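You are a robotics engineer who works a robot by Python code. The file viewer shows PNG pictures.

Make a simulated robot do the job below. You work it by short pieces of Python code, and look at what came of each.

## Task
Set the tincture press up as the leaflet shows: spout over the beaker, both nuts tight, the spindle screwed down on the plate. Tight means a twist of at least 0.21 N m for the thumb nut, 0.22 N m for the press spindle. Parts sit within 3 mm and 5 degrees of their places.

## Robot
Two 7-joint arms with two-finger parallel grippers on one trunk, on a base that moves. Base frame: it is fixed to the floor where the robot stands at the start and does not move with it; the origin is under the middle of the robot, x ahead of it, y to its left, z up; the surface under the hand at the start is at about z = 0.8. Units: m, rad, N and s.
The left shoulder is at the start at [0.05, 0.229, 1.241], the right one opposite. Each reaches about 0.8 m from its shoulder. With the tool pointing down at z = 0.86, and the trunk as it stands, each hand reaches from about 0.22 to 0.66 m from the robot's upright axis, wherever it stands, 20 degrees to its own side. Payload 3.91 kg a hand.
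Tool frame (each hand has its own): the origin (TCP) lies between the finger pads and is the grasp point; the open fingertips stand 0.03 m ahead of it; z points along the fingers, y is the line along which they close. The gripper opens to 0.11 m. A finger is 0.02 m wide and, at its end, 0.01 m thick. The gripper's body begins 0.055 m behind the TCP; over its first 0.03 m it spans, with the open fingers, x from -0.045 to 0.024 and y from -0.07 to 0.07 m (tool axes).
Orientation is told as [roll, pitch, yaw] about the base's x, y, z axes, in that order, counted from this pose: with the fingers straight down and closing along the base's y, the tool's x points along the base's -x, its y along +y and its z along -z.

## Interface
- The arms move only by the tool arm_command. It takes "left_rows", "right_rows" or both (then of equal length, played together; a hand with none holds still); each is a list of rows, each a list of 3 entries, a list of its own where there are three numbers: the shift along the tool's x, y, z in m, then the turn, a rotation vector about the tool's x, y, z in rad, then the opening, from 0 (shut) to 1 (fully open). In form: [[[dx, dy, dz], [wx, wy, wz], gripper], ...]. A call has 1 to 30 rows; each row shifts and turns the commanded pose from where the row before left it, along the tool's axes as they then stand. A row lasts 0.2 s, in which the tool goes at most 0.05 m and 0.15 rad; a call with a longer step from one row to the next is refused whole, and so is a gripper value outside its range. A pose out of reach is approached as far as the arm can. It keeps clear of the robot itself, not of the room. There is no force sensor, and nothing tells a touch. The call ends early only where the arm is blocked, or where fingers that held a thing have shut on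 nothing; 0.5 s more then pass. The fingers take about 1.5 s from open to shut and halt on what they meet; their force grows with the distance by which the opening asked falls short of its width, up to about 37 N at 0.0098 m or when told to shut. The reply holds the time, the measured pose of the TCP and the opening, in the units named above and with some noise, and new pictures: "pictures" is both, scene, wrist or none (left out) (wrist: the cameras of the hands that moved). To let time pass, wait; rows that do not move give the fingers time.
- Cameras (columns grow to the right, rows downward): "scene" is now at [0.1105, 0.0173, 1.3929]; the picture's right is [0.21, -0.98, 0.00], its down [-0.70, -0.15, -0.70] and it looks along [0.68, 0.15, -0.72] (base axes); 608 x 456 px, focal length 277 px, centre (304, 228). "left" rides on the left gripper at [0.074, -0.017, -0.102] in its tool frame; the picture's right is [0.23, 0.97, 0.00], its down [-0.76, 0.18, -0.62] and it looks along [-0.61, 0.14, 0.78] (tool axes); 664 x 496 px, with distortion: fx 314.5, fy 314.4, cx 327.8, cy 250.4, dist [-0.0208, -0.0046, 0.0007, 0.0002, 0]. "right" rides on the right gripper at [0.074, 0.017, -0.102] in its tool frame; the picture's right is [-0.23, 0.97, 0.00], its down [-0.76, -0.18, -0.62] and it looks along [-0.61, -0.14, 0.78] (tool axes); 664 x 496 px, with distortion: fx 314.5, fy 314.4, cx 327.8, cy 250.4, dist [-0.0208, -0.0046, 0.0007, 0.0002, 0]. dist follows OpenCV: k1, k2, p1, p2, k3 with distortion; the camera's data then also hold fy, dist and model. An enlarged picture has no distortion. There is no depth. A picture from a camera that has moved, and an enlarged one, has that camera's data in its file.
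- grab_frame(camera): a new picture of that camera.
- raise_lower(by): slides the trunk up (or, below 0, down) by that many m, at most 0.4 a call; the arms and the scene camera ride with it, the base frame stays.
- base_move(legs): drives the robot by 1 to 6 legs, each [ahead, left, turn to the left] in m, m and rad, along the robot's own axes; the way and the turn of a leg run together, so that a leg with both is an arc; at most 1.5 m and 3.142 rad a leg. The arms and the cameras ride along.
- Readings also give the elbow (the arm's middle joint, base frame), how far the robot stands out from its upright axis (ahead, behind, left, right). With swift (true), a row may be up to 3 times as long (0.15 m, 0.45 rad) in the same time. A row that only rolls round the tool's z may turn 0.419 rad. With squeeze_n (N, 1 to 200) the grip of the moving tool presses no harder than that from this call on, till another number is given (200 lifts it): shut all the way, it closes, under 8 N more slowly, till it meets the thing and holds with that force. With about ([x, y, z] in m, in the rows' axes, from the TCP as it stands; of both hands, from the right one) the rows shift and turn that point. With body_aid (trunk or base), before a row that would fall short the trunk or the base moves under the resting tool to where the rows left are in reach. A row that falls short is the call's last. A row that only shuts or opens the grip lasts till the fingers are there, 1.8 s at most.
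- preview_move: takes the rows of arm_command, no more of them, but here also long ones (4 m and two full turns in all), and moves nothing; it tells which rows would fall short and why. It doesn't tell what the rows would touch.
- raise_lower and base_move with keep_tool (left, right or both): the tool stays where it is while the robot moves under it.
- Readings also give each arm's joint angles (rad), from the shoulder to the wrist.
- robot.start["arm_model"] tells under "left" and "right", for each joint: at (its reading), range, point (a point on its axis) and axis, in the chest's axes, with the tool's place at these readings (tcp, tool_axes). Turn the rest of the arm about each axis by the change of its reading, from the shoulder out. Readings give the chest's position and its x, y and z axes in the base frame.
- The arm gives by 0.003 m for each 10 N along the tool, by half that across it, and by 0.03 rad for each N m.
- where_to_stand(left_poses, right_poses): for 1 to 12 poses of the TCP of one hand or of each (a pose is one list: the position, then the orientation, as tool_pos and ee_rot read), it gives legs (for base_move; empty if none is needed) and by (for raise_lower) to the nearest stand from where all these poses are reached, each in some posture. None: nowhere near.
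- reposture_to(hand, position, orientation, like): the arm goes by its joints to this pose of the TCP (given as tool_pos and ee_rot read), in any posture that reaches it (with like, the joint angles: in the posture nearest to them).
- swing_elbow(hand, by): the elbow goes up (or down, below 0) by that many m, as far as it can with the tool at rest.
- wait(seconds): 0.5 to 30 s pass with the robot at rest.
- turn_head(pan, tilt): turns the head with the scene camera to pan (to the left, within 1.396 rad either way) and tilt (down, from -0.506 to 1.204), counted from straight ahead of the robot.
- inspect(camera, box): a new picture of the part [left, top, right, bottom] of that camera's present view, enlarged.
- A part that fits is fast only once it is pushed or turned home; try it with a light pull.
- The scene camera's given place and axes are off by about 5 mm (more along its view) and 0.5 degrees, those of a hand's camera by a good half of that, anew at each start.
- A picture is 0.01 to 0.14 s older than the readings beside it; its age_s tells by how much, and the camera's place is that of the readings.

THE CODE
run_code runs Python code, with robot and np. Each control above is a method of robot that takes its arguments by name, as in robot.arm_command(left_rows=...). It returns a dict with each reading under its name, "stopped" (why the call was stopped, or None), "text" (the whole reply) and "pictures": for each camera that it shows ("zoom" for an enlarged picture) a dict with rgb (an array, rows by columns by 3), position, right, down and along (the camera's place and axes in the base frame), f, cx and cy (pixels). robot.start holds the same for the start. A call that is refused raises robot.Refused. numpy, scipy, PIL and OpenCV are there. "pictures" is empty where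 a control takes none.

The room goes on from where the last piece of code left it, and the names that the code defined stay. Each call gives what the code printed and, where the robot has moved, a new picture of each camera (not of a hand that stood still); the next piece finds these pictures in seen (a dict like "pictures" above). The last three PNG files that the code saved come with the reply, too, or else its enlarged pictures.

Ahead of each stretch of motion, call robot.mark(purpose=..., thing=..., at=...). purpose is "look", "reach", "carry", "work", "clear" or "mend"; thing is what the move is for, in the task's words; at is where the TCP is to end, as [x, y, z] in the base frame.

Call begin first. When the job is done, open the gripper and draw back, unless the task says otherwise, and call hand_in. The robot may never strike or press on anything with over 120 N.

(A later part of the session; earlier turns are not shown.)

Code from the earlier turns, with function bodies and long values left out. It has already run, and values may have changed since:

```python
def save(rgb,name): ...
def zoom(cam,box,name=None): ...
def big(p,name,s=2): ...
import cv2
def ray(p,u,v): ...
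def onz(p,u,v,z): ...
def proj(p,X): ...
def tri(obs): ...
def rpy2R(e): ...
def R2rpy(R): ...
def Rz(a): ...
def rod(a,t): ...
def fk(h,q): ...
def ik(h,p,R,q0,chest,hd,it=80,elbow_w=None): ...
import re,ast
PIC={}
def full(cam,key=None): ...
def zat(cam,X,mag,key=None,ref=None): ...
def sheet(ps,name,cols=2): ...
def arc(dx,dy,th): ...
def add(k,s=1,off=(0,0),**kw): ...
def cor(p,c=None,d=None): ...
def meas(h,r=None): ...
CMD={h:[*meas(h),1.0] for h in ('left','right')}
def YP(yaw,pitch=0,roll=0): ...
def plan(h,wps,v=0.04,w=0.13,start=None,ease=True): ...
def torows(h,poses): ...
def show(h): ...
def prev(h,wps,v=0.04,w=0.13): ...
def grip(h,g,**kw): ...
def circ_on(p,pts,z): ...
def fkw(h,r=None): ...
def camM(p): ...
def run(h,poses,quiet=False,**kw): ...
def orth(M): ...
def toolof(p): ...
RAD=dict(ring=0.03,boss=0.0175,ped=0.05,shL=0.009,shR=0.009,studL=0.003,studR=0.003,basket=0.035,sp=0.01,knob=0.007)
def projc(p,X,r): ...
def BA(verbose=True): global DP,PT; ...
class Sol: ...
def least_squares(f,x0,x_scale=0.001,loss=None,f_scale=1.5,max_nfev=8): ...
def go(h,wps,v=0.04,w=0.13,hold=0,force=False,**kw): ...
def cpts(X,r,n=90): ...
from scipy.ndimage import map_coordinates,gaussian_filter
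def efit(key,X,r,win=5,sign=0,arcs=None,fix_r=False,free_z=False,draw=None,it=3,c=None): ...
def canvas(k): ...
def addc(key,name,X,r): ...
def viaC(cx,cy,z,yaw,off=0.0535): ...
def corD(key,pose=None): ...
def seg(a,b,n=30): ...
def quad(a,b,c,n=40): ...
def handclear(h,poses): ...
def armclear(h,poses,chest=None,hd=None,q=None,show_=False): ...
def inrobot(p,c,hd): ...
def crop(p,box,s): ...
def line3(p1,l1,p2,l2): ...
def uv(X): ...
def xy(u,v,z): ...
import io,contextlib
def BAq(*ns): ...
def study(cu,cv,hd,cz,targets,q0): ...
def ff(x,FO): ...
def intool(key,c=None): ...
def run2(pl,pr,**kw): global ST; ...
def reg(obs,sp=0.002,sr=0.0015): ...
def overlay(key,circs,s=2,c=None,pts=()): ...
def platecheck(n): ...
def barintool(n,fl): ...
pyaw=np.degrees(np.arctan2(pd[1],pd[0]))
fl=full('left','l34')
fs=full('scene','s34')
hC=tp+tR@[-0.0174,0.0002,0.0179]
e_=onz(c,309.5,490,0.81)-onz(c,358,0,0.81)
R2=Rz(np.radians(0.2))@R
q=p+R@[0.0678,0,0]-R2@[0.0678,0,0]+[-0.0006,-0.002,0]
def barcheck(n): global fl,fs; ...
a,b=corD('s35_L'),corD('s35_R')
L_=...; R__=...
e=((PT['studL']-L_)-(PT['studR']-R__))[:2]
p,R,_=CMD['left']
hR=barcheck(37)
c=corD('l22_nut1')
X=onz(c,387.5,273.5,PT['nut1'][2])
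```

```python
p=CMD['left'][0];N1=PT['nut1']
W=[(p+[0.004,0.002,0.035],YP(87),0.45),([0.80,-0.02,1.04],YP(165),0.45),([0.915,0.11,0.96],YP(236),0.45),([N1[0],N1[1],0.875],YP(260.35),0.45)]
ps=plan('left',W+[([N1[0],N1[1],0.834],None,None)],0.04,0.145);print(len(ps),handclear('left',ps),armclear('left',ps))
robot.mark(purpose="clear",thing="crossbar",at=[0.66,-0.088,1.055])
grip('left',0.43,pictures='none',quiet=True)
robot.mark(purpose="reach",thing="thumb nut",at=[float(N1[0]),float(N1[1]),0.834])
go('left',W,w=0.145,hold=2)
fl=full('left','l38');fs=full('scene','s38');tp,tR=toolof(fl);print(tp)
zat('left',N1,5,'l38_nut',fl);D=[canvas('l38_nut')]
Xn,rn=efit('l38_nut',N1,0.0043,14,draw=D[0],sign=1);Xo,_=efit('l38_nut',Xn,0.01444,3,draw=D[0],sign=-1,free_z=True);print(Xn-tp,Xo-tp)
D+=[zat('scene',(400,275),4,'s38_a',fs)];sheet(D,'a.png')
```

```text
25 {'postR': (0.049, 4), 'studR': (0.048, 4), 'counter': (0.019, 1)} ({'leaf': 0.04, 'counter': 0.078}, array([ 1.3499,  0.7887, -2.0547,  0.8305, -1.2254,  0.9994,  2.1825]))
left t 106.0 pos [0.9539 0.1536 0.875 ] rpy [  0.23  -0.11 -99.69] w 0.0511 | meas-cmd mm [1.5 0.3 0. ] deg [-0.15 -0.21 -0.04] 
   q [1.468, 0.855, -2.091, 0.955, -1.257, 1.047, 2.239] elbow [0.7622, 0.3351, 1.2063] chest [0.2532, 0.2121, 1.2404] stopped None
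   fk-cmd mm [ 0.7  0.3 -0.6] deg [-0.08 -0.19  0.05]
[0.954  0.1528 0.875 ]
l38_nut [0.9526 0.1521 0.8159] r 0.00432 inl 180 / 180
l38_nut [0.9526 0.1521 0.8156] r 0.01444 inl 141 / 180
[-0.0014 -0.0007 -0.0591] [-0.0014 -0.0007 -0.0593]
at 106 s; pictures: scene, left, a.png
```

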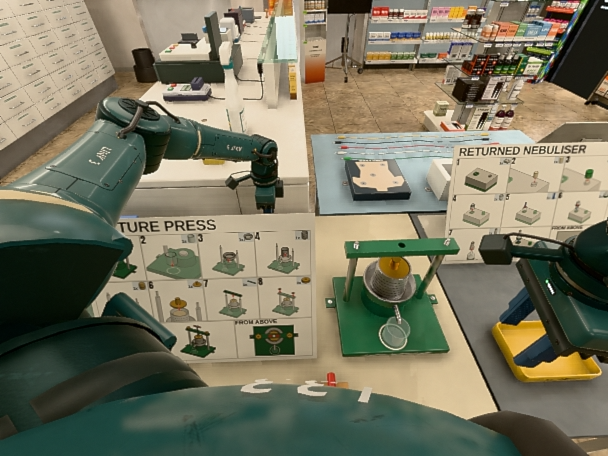

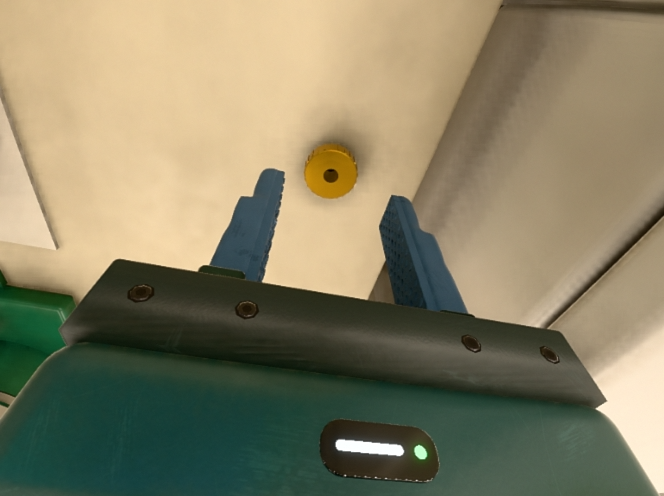

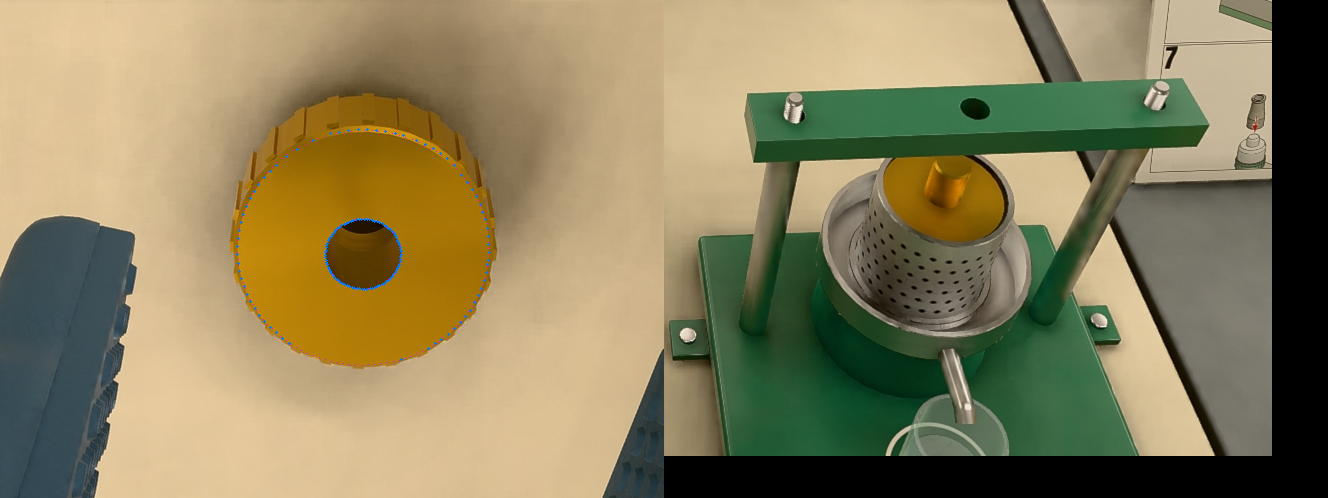

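```python
NP=[100]
def nutintool(guess,win=14,draw=False):
    NP[0]+=1;k='l%d_nut'%NP[0];p=zoom('left',[268,160,400,259]);p['cam']='left';PIC[k]=p;c=intool(k);d=canvas(k)
    with contextlib.redirect_stdout(io.StringIO()) as f:
        X,r=efit(k,guess,0.0043,win,sign=1,c=c,draw=d);Y,_=efit(k,X,0.01444,4,c=c,free_z=True,draw=d)
    print('nut hole',X,'r %.5f'%r,'| rim',Y,re.findall(r'inl (\d+)',f.getvalue()));return X,Y,d
p=CMD['left'][0]
go('left',[(p+[-0.0012,-0.0006,-0.041],None,0.4)],v=0.022,hold=1,pictures='none')
X,Y,d0=nutintool([0,0,0.018],20)
assert abs(Y[0])<0.0012 and abs(Y[2]-0.018)<0.0025
grip('left',0,pictures='none')
X,Y,d1=nutintool([Y[0],0,Y[2]]);sheet([d0,d1],'a.png')
```

```text
left t 107.3 pos [0.9501 0.1545 0.8325] rpy [  0.    -0.11 -99.64] w 0.0438 | meas-cmd mm [-1.1  1.8 -1.5] deg [-0.11  0.02  0.01] 
   q [1.356, 0.794, -2.066, 0.85, -1.223, 0.988, 2.192] elbow [0.7579, 0.3226, 1.1819] chest [0.2532, 0.2121, 1.2404] stopped None
   fk-cmd mm [-1.7 -0.9 -0.6] deg [-0.24  0.   -0.06]
nut hole [-0.0007  0.0018  0.018 ] r 0.00433 | rim [-0.0007  0.0017  0.0177] ['180', '140']
left t 108.3 pos [0.9502 0.1546 0.8325] rpy [  0.11  -0.11 -99.64] w 0.0282 | meas-cmd mm [-1.   1.9 -1.5] deg [-0.13 -0.09  0.01] 
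   q [1.356, 0.796, -2.068, 0.85, -1.223, 0.988, 2.192] elbow [0.7579, 0.3226, 1.1819] chest [0.2532, 0.2121, 1.2404] stopped None
   fk-cmd mm [-1.3  0.9 -0.9] deg [-0.11 -0.02  0.03]
nut hole [-0.0008 -0.0001  0.0177] r 0.00432 | rim [-0.0009 -0.0001  0.0176] ['180', '124']
at 108 s; pictures: scene, left, a.png
```

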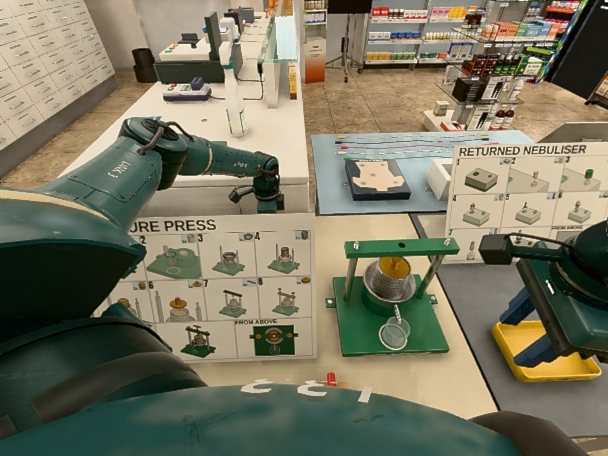

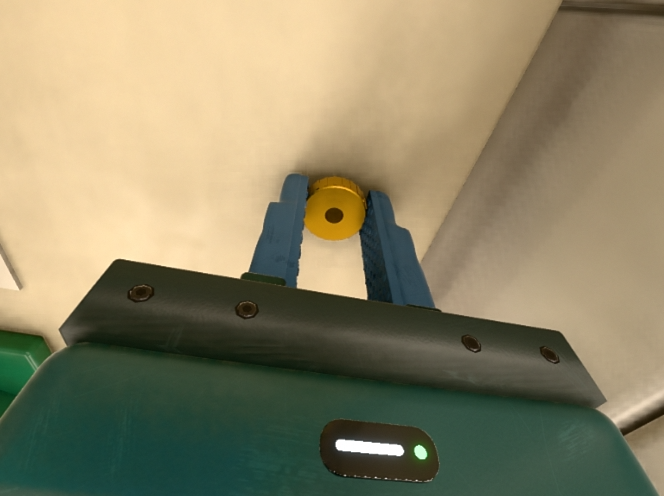

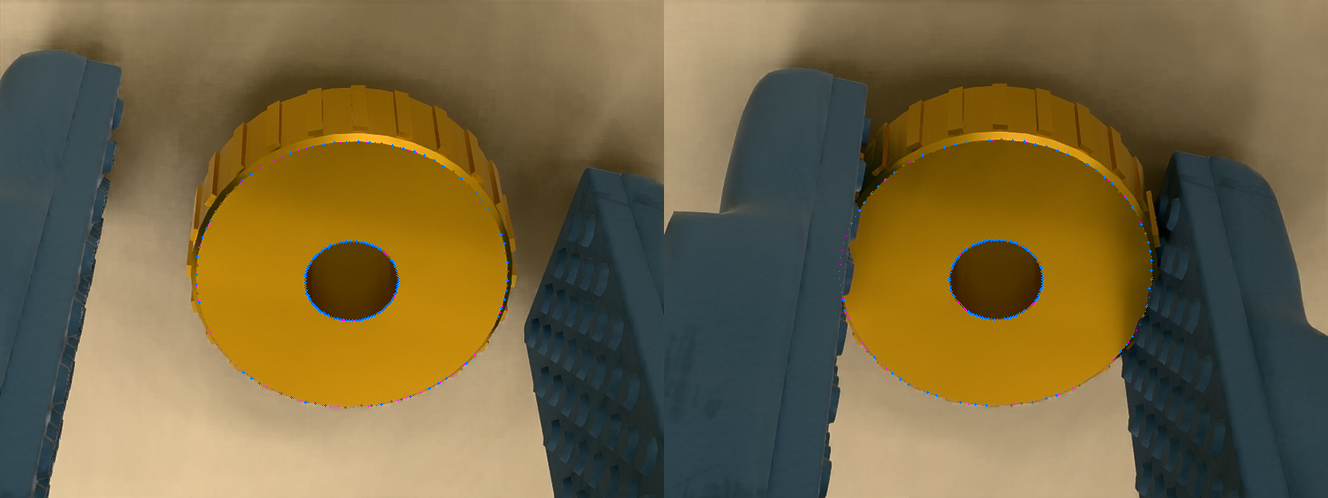

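```python
NT=np.array([-0.0009,-0.0001,0.0176]);Rn=YP(240);S=PT['studR'];T_=S-Rn@[NT[0],NT[1],0];T_[2]=1.08
p=CMD['left'][0]
pl=plan('left',[(p+[-0.006,-0.005,0.06],None,None),([0.82,-0.02,1.05],YP(250),None),(T_+[0.02,0.012,0.015],Rn,None),(T_,Rn,None)],v=0.04);pl+=[pl[-1]]*2
pr=plan('right',[([0.385,-0.065,1.04],YP(-112),0.4)],v=0.02)
print(handclear('left',pl),armclear('left',pl))
robot.mark(purpose="carry",thing="thumb nut",at=[float(S[0]),float(S[1]),1.045])
run2(pl,pr)
fl=full('left','l39');fs=full('scene','s39');tp,tR=toolof(fl);print(tp)
X,Y,d1=nutintool(NT)
zat('left',(335,175),3.5,'l39_st',fl);zat('scene',S,6,'s39_st',fs)
sheet([overlay('l39_st',[(S,0.003),(S-[0,0,0.012],0.0049)],2),overlay('s39_st',[],1)],'a.png',1)
```

```text
{'studR': (0.034, 4), 'counter': (0.023, 1)} ({'leaf': 0.052, 'counter': 0.093}, array([ 1.8414,  0.1579, -1.9256,  1.1955, -1.2031,  1.3919,  2.8048]))
left t 112.0 pos [ 0.6462 -0.1518  1.0801] rpy [   0.34   -0.06 -119.98] w 0.0282 | meas-cmd mm [0.2 1.8 0.1] deg [-0.22 -0.27  0.02] 
   q [1.847, 0.159, -1.932, 1.206, -1.203, 1.382, 2.812] elbow [0.6837, 0.1432, 1.3183] chest [0.2545, 0.213, 1.2407] stopped None
right t 112.0 pos [ 0.3845 -0.0653  1.0396] rpy [   0.06   -0.06 -111.9 ] w 0.0436 | meas-cmd mm [-0.5 -0.3 -0.4] deg [-0.07 -0.03  0.1 ] 
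   q [1.4, 0.637, -1.452, 2.347, -1.658, 1.681, -0.291] elbow [0.1832, -0.2857, 1.1974] chest [0.2545, 0.213, 1.2407] stopped None
[ 0.646  -0.1532  1.0818]
nut hole [-0.0008 -0.0001  0.0176] r 0.00431 | rim [-0.0011  0.      0.0182] ['180', '151']
at 112 s; pictures: scene, right, left, a.png
```

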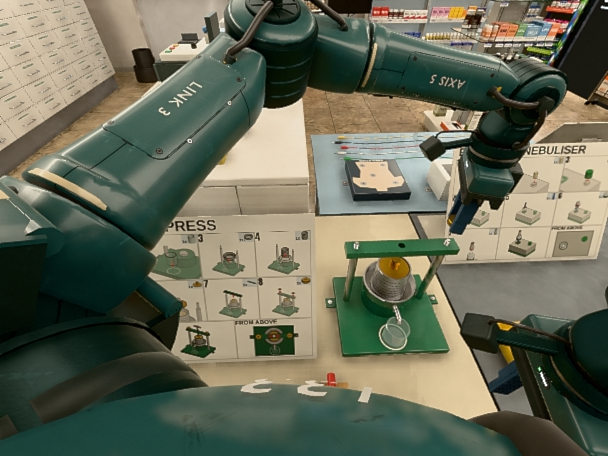

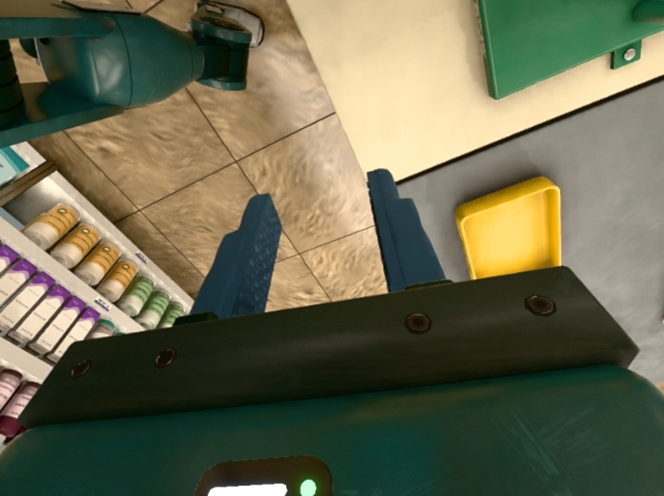

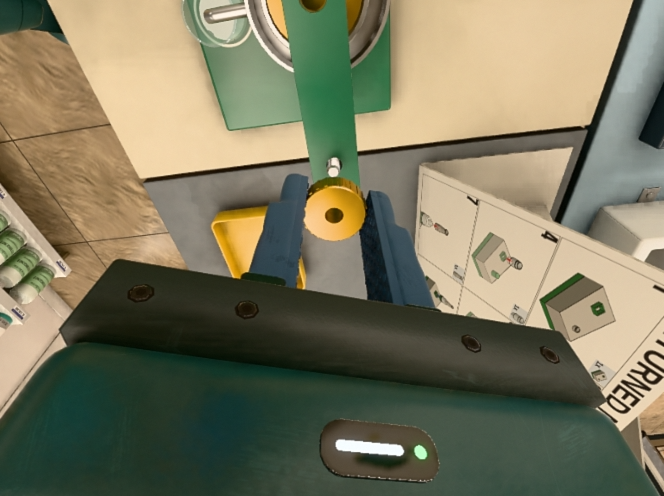

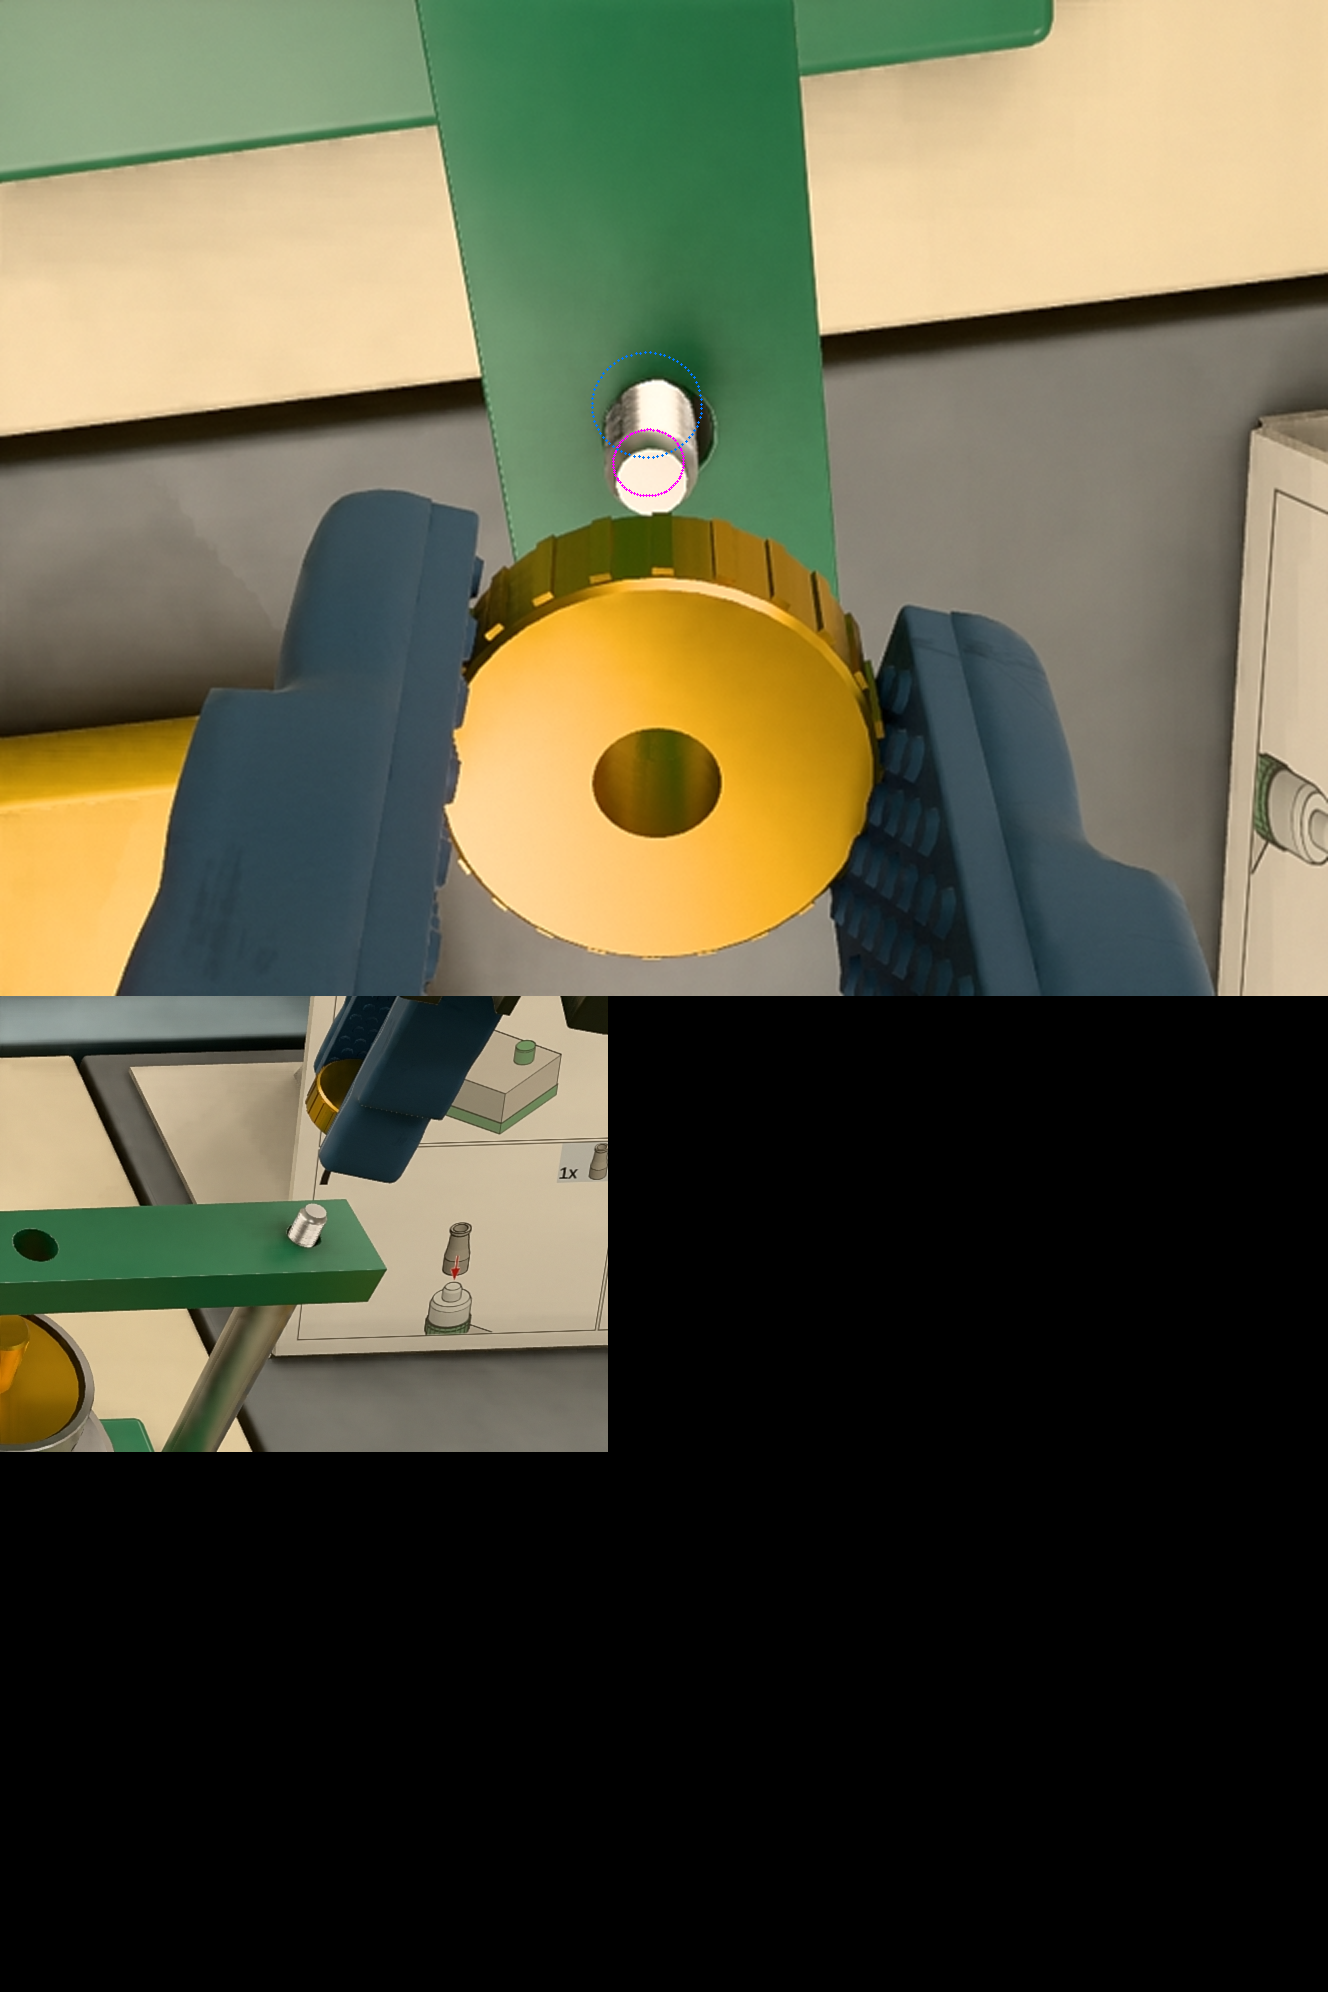

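```python
def edgepts(key,P3,c,win=8,sign=0):
    im=gaussian_filter(np.asarray(PIC[key]['rgb']).astype(float),(0.8,0.8,0));uv_=proj(c,P3);t=np.gradient(uv_,axis=0);n=np.c_[t[:,1],-t[:,0]];n/=np.linalg.norm(n,axis=1)[:,None]
    ok=(uv_[:,0]>win)&(uv_[:,1]>4)&(uv_[:,0]<im.shape[1]-win)&(uv_[:,1]<im.shape[0]-4);s=np.arange(-win,win+.01,.25);pts=uv_[ok][:,None]+s[None,:,None]*n[ok][:,None]
    if not ok.any(): return np.zeros((0,2))
    v=np.stack([map_coordinates(im[...,j],[pts[...,1]-.5,pts[...,0]-.5],order=3,mode='nearest') for j in range(3)],-1);g=np.linalg.norm(np.gradient(v,axis=1),axis=2);j=g.argmax(1)
    return pts[np.arange(len(j)),j][(j>0)&(j<len(s)-1)]
U=np.array([np.sin(np.radians(pyaw)),-np.cos(np.radians(pyaw)),0]);V=np.array([np.cos(np.radians(pyaw)),np.sin(np.radians(pyaw)),0])
p_=zoom('left',[255,0,366,83]);p_['cam']='left';PIC['l39_C']=p_;D=[canvas('l39_C'),canvas('l39_st')]
for dz in (0,0.001,0.002):
    c=cor(PIC['l39_st']);s_,_=efit('l39_st',onz(c,326,241,1.0132+dz),0.003,3,sign=-1,arcs=[(130,50)],draw=D[1])
    h_,_=efit('l39_C',onz(cor(fl),312,11,1.0013+dz)+0.0068*V,0.0068,8,fix_r=True,sign=1,draw=D[0])
    ed=[]
    for sg in (-1,1):
        e=edgepts('l39_st',seg(xy(sg*0.015,-0.088,1.0013+dz),xy(sg*0.015,-0.06,1.0013+dz),40),c,10);Q=np.array([uv(onz(c,*q,1.0013+dz)) for q in e]);ed.append(np.median(Q[:,0]))
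    print(dz,'stud',uv(s_),'C',uv(h_),'edges',np.array(ed),'width %.5f'%(ed[1]-ed[0]),'stud-nut',s_-(tp+tR@[NT[0],NT[1],0.033]))
print(fkw('left')[0]);sheet(D,'a.png')
```

```text
l39_st [ 0.6452 -0.1561  1.0132] r 0.00303 inl 142 / 142
l39_C [ 0.6592 -0.0723  1.0013] r 0.00680 inl 33 / 68
0 stud [ 0.     -0.0868  1.0132] C [-0.0003 -0.0018  1.0013] edges [-0.0143  0.0157] width 0.02998 stud-nut [-0.0003 -0.002  -0.0356]
l39_st [ 0.6453 -0.1557  1.0142] r 0.00301 inl 142 / 142
l39_C [ 0.6592 -0.0723  1.0023] r 0.00680 inl 36 / 68
0.001 stud [ 0.0001 -0.0863  1.0142] C [-0.0002 -0.0018  1.0023] edges [-0.0142  0.0156] width 0.02982 stud-nut [-0.0002 -0.0015 -0.0346]
l39_st [ 0.6454 -0.1552  1.0152] r 0.00300 inl 142 / 142
l39_C [ 0.6593 -0.0723  1.0033] r 0.00680 inl 36 / 68
0.002 stud [ 0.0001 -0.0858  1.0152] C [-0.0001 -0.0018  1.0033] edges [-0.0141  0.0156] width 0.02966 stud-nut [-0.0001 -0.0011 -0.0336]
[ 0.6464 -0.1525  1.0802]
at 112 s; pictures: a.png
```

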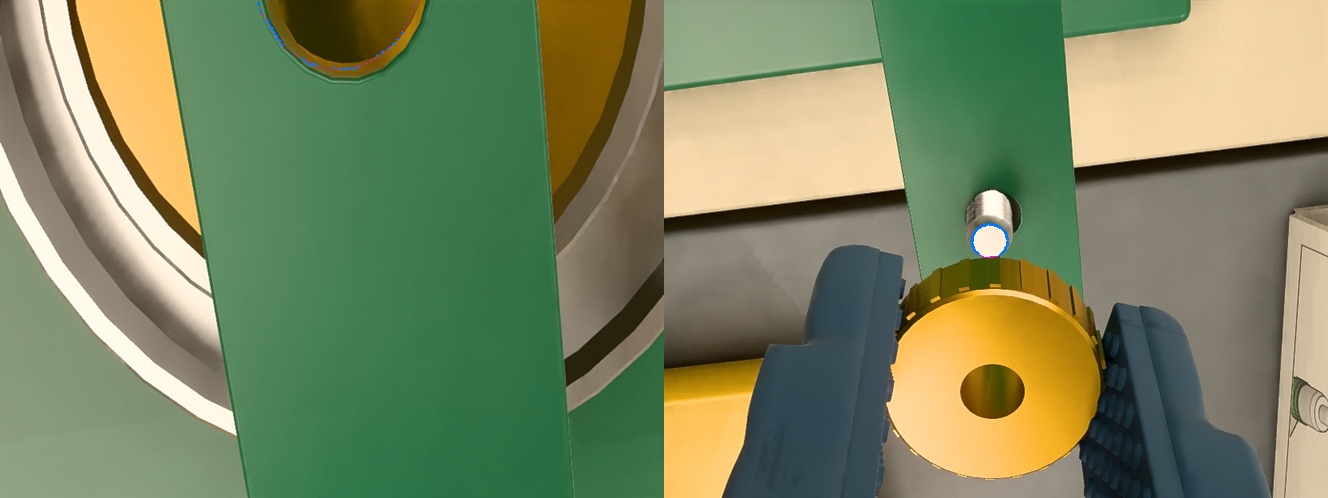

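```python
c=cor(PIC['l39_C']);g=circ_on(c,[(340,80),(262,15),(424,12),(295,66),(390,63)],1.0018);print(g)
h39,_=efit('l39_C',g[0],0.0068,4,fix_r=True,sign=0);print(uv(h39))
REL=dict(v=-0.08655-uv(h39)[1],u=0.00005-0.0007)
p,R,_=CMD['left']
go('left',[(p+[-0.0003,-0.0018,-0.0325],None,None)],v=0.016,hold=3,pictures='none')
def nutcheck(n,side):
    global fl
    fl=full('left','l%d'%n);tp,tR=toolof(fl);print('tool',tp,'fk',fkw('left')[0])
    zat('left',xy(0,side*0.006,1.0013),6,'l%d_C'%n,fl);zat('left',(335,165),3.5,'l%d_st'%n,fl);D=[canvas('l%d_C'%n),canvas('l%d_st'%n),zat('scene',xy(0,side*0.085,1.01),6,'s%d_st'%n)]
    c=cor(PIC['l%d_st'%n]);ed=[]
    for sg in (-1,1):
        e=edgepts('l%d_st'%n,seg(xy(sg*0.015,side*0.078,1.0013),xy(sg*0.015,side*0.052,1.0013),40),c,14);Q=np.array([uv(onz(c,*q,1.0013)) for q in e]);ed.append(np.median(Q[:,0]))
        for q in e: cv2.circle(D[1],(int(q[0]),int(q[1])),1,(255,0,255),-1)
    print('edges',np.array(ed),'mid %.5f width %.5f'%(np.mean(ed),ed[1]-ed[0]),'nut bottom',uv(tp+tR@[NT[0],NT[1],NT[2]+0.0154]));return D,tp,tR
D,tp,tR=nutcheck(40,-1);sheet(D,'a.png')
```

```text
(array([ 0.6594, -0.0729,  1.0018]), np.float64(0.007073642641114425), np.float64(8.96354691716178e-05))
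l39_C [ 0.6595 -0.0731  1.0018] r 0.00680 inl 73 / 74
[ 0.0002 -0.0026  1.0018]
left t 113.5 pos [ 0.6469 -0.1554  1.0468] rpy [   0.34   -0.06 -119.98] w 0.0282 | meas-cmd mm [ 1.2 -0.  -0.7] deg [-0.22 -0.27  0.02] 
   q [1.789, 0.145, -1.958, 1.192, -1.234, 1.33, 2.812] elbow [0.6807, 0.137, 1.3028] chest [0.2545, 0.213, 1.2407] stopped None
   fk-cmd mm [ 1.   0.2 -1.6] deg [-0.17 -0.18 -0.05]
tool [ 0.6467 -0.1549  1.0478] fk [ 0.6467 -0.1551  1.0459]
edges [-0.0146  0.0154] mid 0.00041 width 0.02996 nut bottom [ 0.0011 -0.0863  1.0148]
at 114 s; pictures: scene, left, a.png
```

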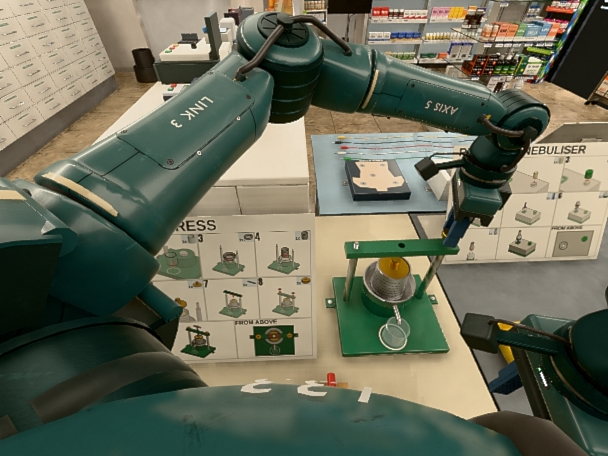

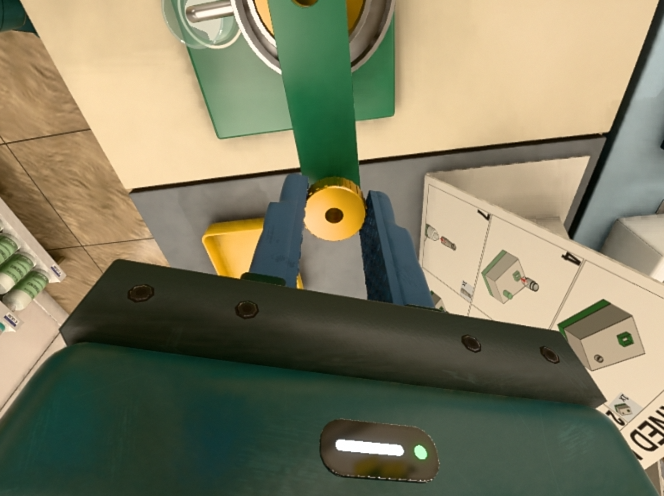

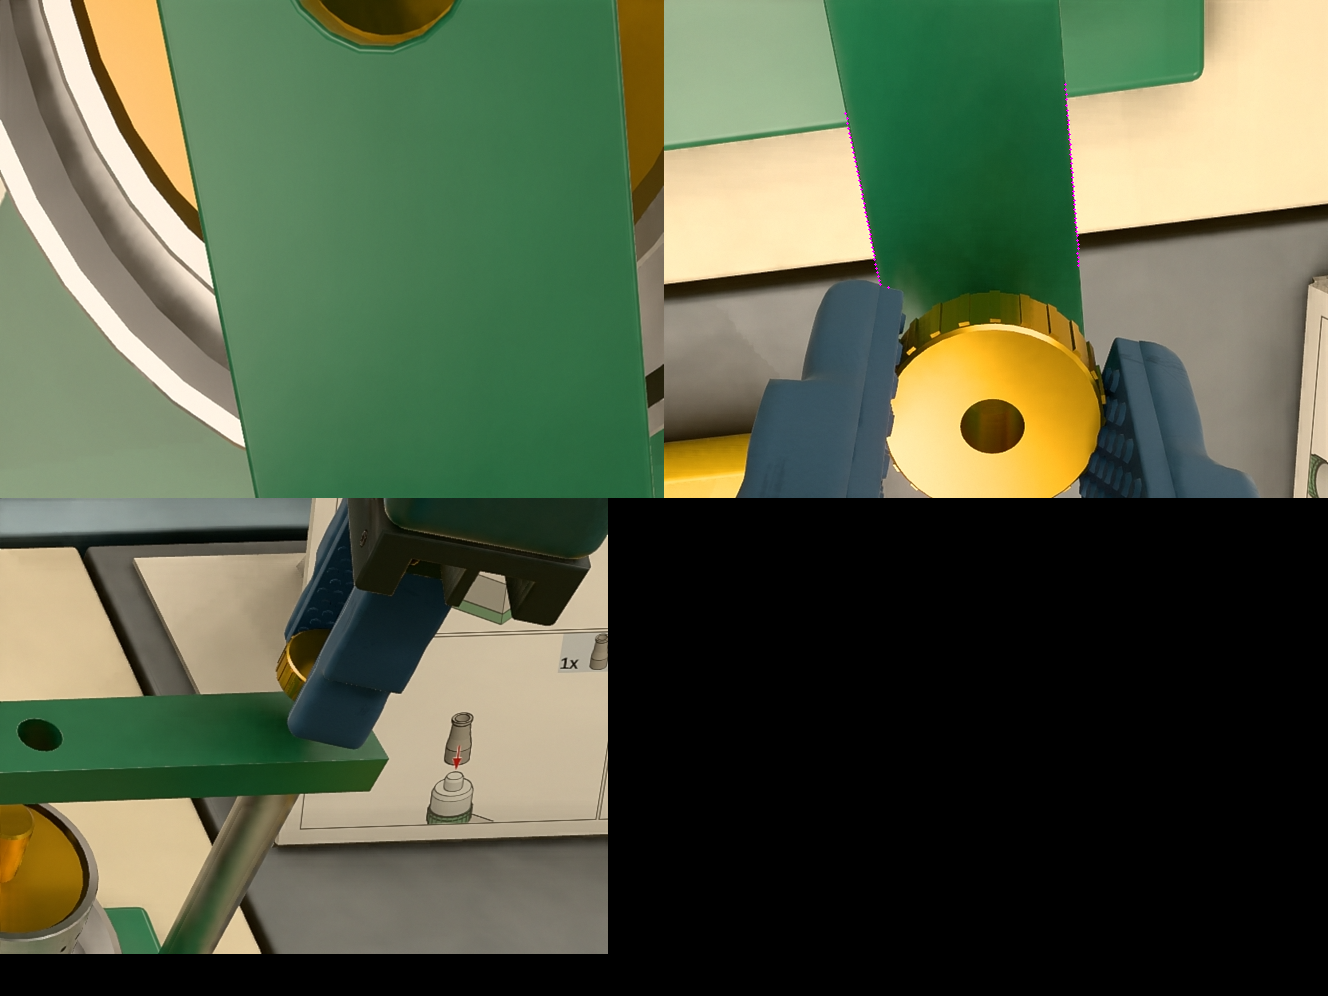

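```python
c=cor(PIC['l40_C']);g=circ_on(c,[(375,50),(303,8),(457,8),(328,35),(425,40)],1.0013);print(g)
h_,_=efit('l40_C',g[0],0.0068,5,fix_r=True);print(uv(h_))
nb=uv(tp+tR@[NT[0],NT[1],0.033]);du=0.00041+REL['u']-nb[0];dv=uv(h_)[1]+REL['v']-nb[1];print(du,dv);assert max(abs(du),abs(dv))<0.002
p,R,_=CMD['left'];q=p+0.85*(du*U+dv*V)
run('left',[(q-[0,0,0.0005],R,0)]*3,pictures='none')
D,tp,tR=nutcheck(41,-1);h_,_=efit('l41_C',h_,0.0068,8,fix_r=True,draw=D[0]);print(uv(h_),'stud v',uv(h_)[1]+REL['v']);sheet(D[:2],'a.png')
```

```text
(array([ 0.6596, -0.0721,  1.0013]), np.float64(0.0068496195245933665), np.float64(5.269719775119024e-05))
l40_C [ 0.6594 -0.072   1.0013] r 0.00680 inl 40 / 50
[-0.0001 -0.0015  1.0013]
-0.0013352694383521933 0.000877858039280921
left t 114.2 pos [ 0.6464 -0.1534  1.0481] rpy [   0.34   -0.06 -119.98] w 0.0282 | meas-cmd mm [1.7 1.1 1.1] deg [-0.22 -0.27  0.02] 
   q [1.791, 0.15, -1.958, 1.201, -1.236, 1.326, 2.817] elbow [0.6807, 0.1372, 1.3016] chest [0.2545, 0.213, 1.2407] stopped None
   fk-cmd mm [ 2.   0.2 -0.9] deg [-0.35 -0.19  0.01]
tool [ 0.6473 -0.155   1.0468] fk [ 0.6466 -0.1543  1.0461]
edges [-0.013   0.0167] mid 0.00188 width 0.02974 nut bottom [ 0.0017 -0.0862  1.0138]
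l41_C [ 0.6598 -0.0719  1.0013] r 0.00680 inl 22 / 50
[ 0.0003 -0.0013  1.0013] stud v -0.08528660637181137
at 114 s; pictures: scene, a.png
```

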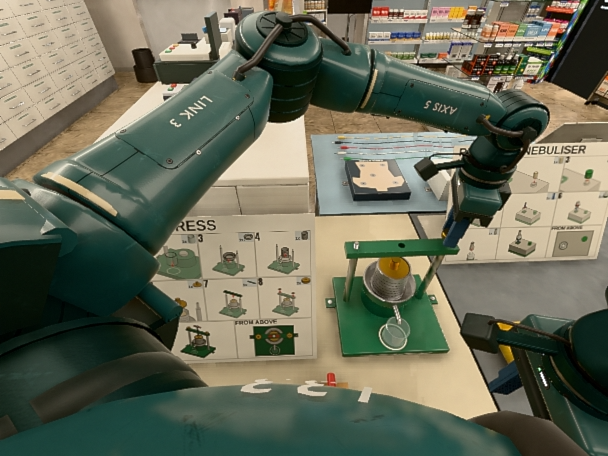

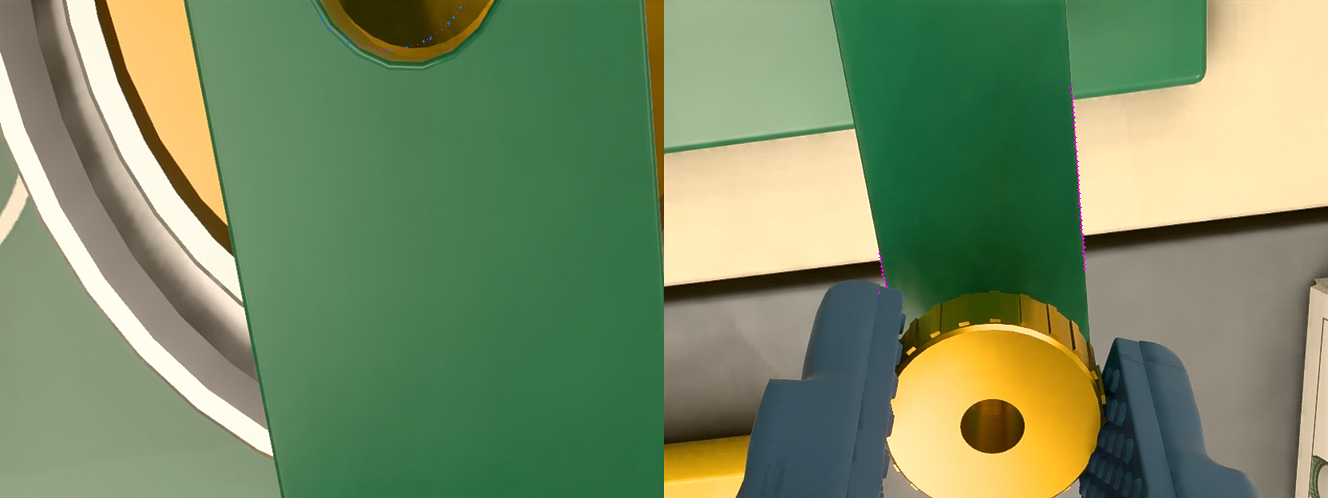

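```python
def twist(h,ang,dz=0,axis=(0,0),g=None,step=0.4,dxy=(0,0),start=None):
    """turn about the upright through the tool point 'axis' by ang (rad, + = anticlockwise from above)"""
    p,R,g0=start or CMD[h];a=np.array([axis[0],axis[1],0]);c0=p+R@a;n=int(np.ceil(abs(ang)/step+1));wt=np.ones(n)
    if n>2: wt[0]=wt[-1]=0.5
    out=[]
    for s_ in np.cumsum(wt)/wt.sum():
        Q=Rz(ang*s_)@R;out.append((c0-Q@a+np.array([dxy[0],dxy[1],dz])*s_,Q,g0 if g is None else g))
    return out
p,R,_=CMD['left'];q=p-0.0002*U
run('left',[(q-[0,0,dz],R,0) for dz in (0.001,0.0023,0.0036,0.0036)],pictures='none')
D,tp,tR=nutcheck(42,-1);X,Y,d1=nutintool(NT)
ps=twist('left',-5.68,-0.00113,NT[:2],step=0.36)
print(robot.preview_move(left_rows=torows('left',ps))['text']);sheet(D[:2]+[d1],'a.png')
```

```text
left t 115.2 pos [ 0.6448 -0.1539  1.0446] rpy [   0.34   -0.06 -119.98] w 0.0282 | meas-cmd mm [0.3 0.5 1.2] deg [-0.22 -0.27  0.02] 
   q [1.787, 0.148, -1.96, 1.204, -1.237, 1.323, 2.82] elbow [0.6854, 0.1368, 1.2991] chest [0.2545, 0.2129, 1.2407] stopped None
   fk-cmd mm [ 0.3  0.5 -0.2] deg [-0.19 -0.11 -0.07]
tool [ 0.645  -0.1545  1.0443] fk [ 0.6448 -0.154   1.0432]
edges [-0.0144  0.0154] mid 0.00047 width 0.02982 nut bottom [-0.0007 -0.0862  1.0114]
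nut hole [-0.0008 -0.0001  0.0176] r 0.00430 | rim [-0.0011  0.      0.0182] ['180', '151']
every row is in reach
at 115 s; pictures: scene, a.png
```

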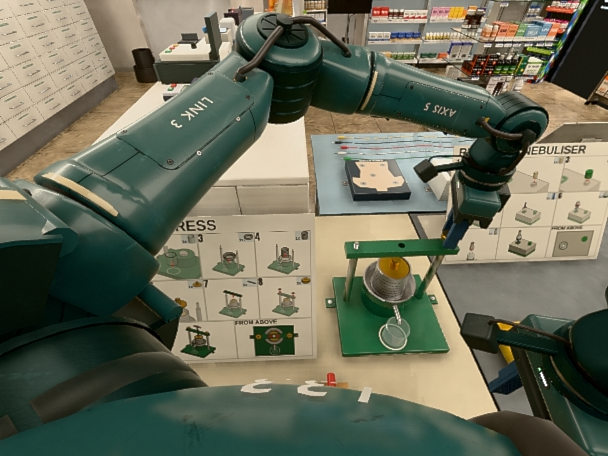

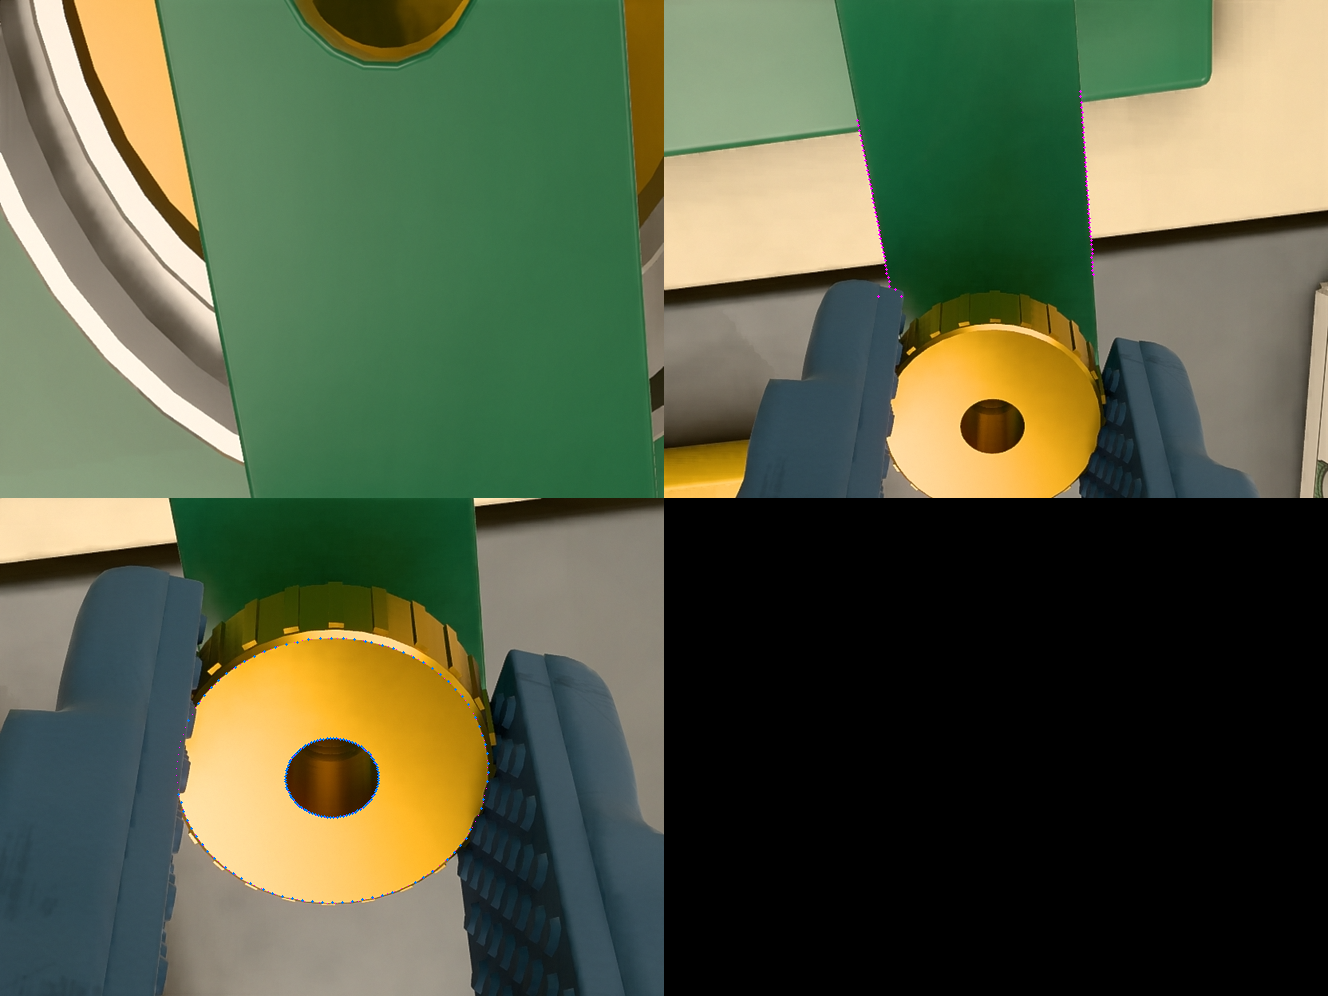

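```python
robot.mark(purpose="work",thing="thumb nut",at=[float(S[0]),float(S[1]),1.035])
run('left',ps,pictures='none')
fl=full('left','l43');print(toolof(fl)[0]);X,Y,d1=nutintool(NT)
sheet([d1,zat('scene',(445,240),6,'s43_st')],'a.png')
```

```text
left t 119.2 pos [ 0.6454 -0.1536  1.0428] rpy [ -0.06  -0.11 -85.43] w 0.0282 | meas-cmd mm [1.4 0.7 0.5] deg [-0.12  0.05  0.01] 
   q [1.616, 0.188, -1.677, 1.199, -1.492, 1.494, -2.826] elbow [0.6956, 0.1432, 1.2505] chest [0.2545, 0.213, 1.2405] stopped None
   fk-cmd mm [ 0.5  0.2 -0.8] deg [-0.09  0.13 -0.01]
[ 0.6447 -0.1551  1.0413]
nut hole [-0.0008 -0.0001  0.0176] r 0.00431 | rim [-0.0011 -0.      0.018 ] ['180', '130']
at 119 s; pictures: scene, left, a.png
```

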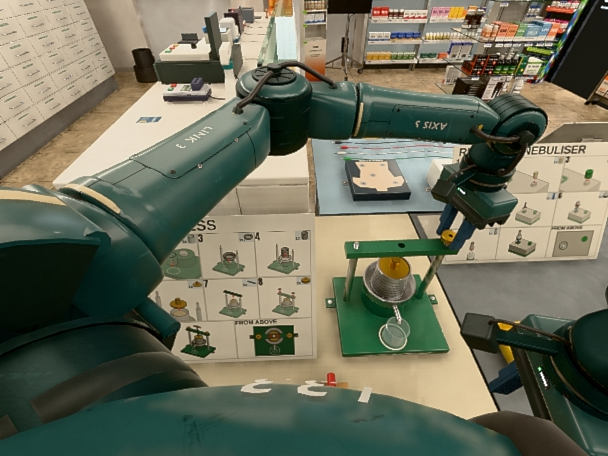

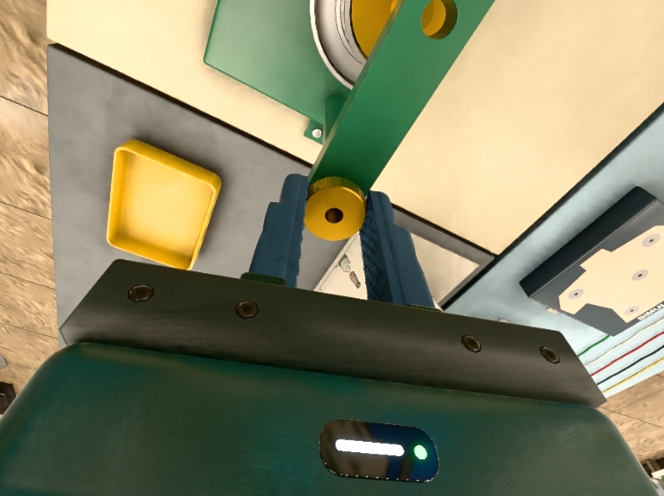

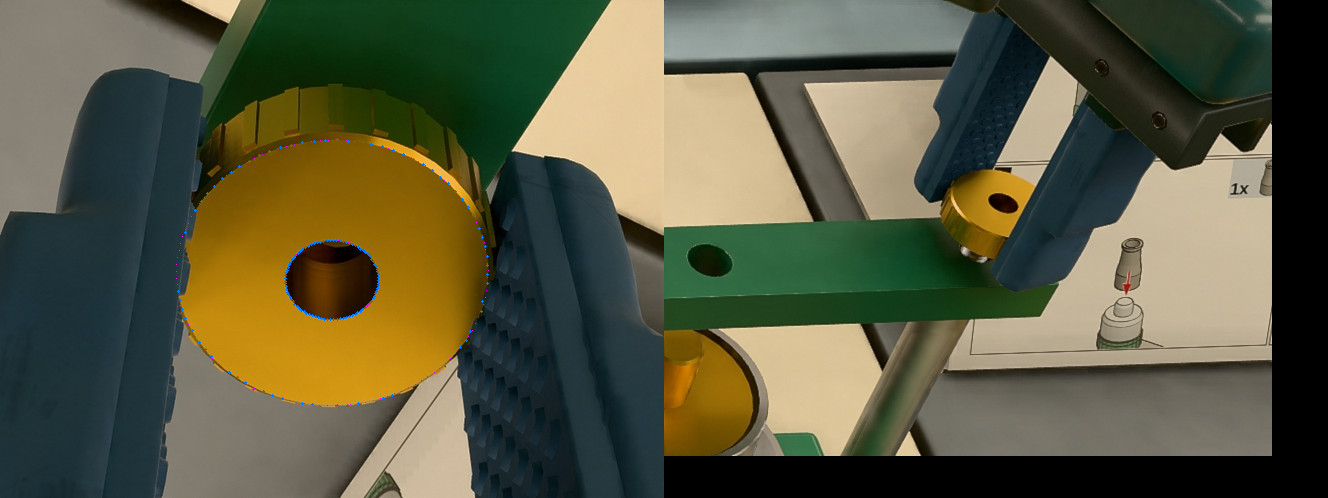

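```python
def zonaxis(c,u,v,A):
    o,d=ray(c,u,v);t=((np.array(A)[:2]-o[:2])@d[:2])/(d[:2]@d[:2]);return o+t*d
BC=xy(0.0003,-0.0007,1.0013);PT['BC']=BC;RAD['BC']=0.0068
reg([('s43_st','BC',709.5-664,260)]);print('nut top',zonaxis(corD('s43_st'),1003-664,203,S))
run('left',[(CMD['left'][0],CMD['left'][1],0.37)],pictures='none',quiet=True)
X,Y,d0=nutintool(NT,20);s0=zat('scene',(445,240),6,'s44_st')
p,R,_=CMD['left'];d=R@[Y[0]+0.0002,Y[1],0]
run('left',twist('left',5.68,0,dxy=d[:2]),pictures='none')
X,Y,d1=nutintool([0,0,Y[2]],20)
sheet([d0,s0,d1,zat('scene',(445,240),6,'s45_st')],'a.png')
```

```text
reg [-0.0003  0.0001  0.0001 -0.     -0.0001  0.    ] [-0.  0.]
nut top [ 0.645  -0.1547  1.024 ]
nut hole [-0.0008 -0.0004  0.0176] r 0.00366 | rim [-0.0011 -0.0004  0.0183] ['50', '85']
left t 123.4 pos [ 0.6442 -0.1549  1.0413] rpy [   0.29   -0.11 -119.75] w 0.0403 | meas-cmd mm [ 0.5  0.3 -1. ] deg [-0.24 -0.19  0.25] 
   q [1.789, 0.141, -1.969, 1.199, -1.232, 1.318, 2.824] elbow [0.6829, 0.1348, 1.2997] chest [0.2544, 0.2128, 1.2403] stopped None
   fk-cmd mm [ 0.6  0.1 -0.7] deg [-0.14 -0.28  0.21]
nut hole [ 0.0002 -0.0002  0.0183] r 0.00417 | rim [-0.0007  0.0001  0.0198] ['48', '76']
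at 123 s; pictures: scene, left, a.png
```

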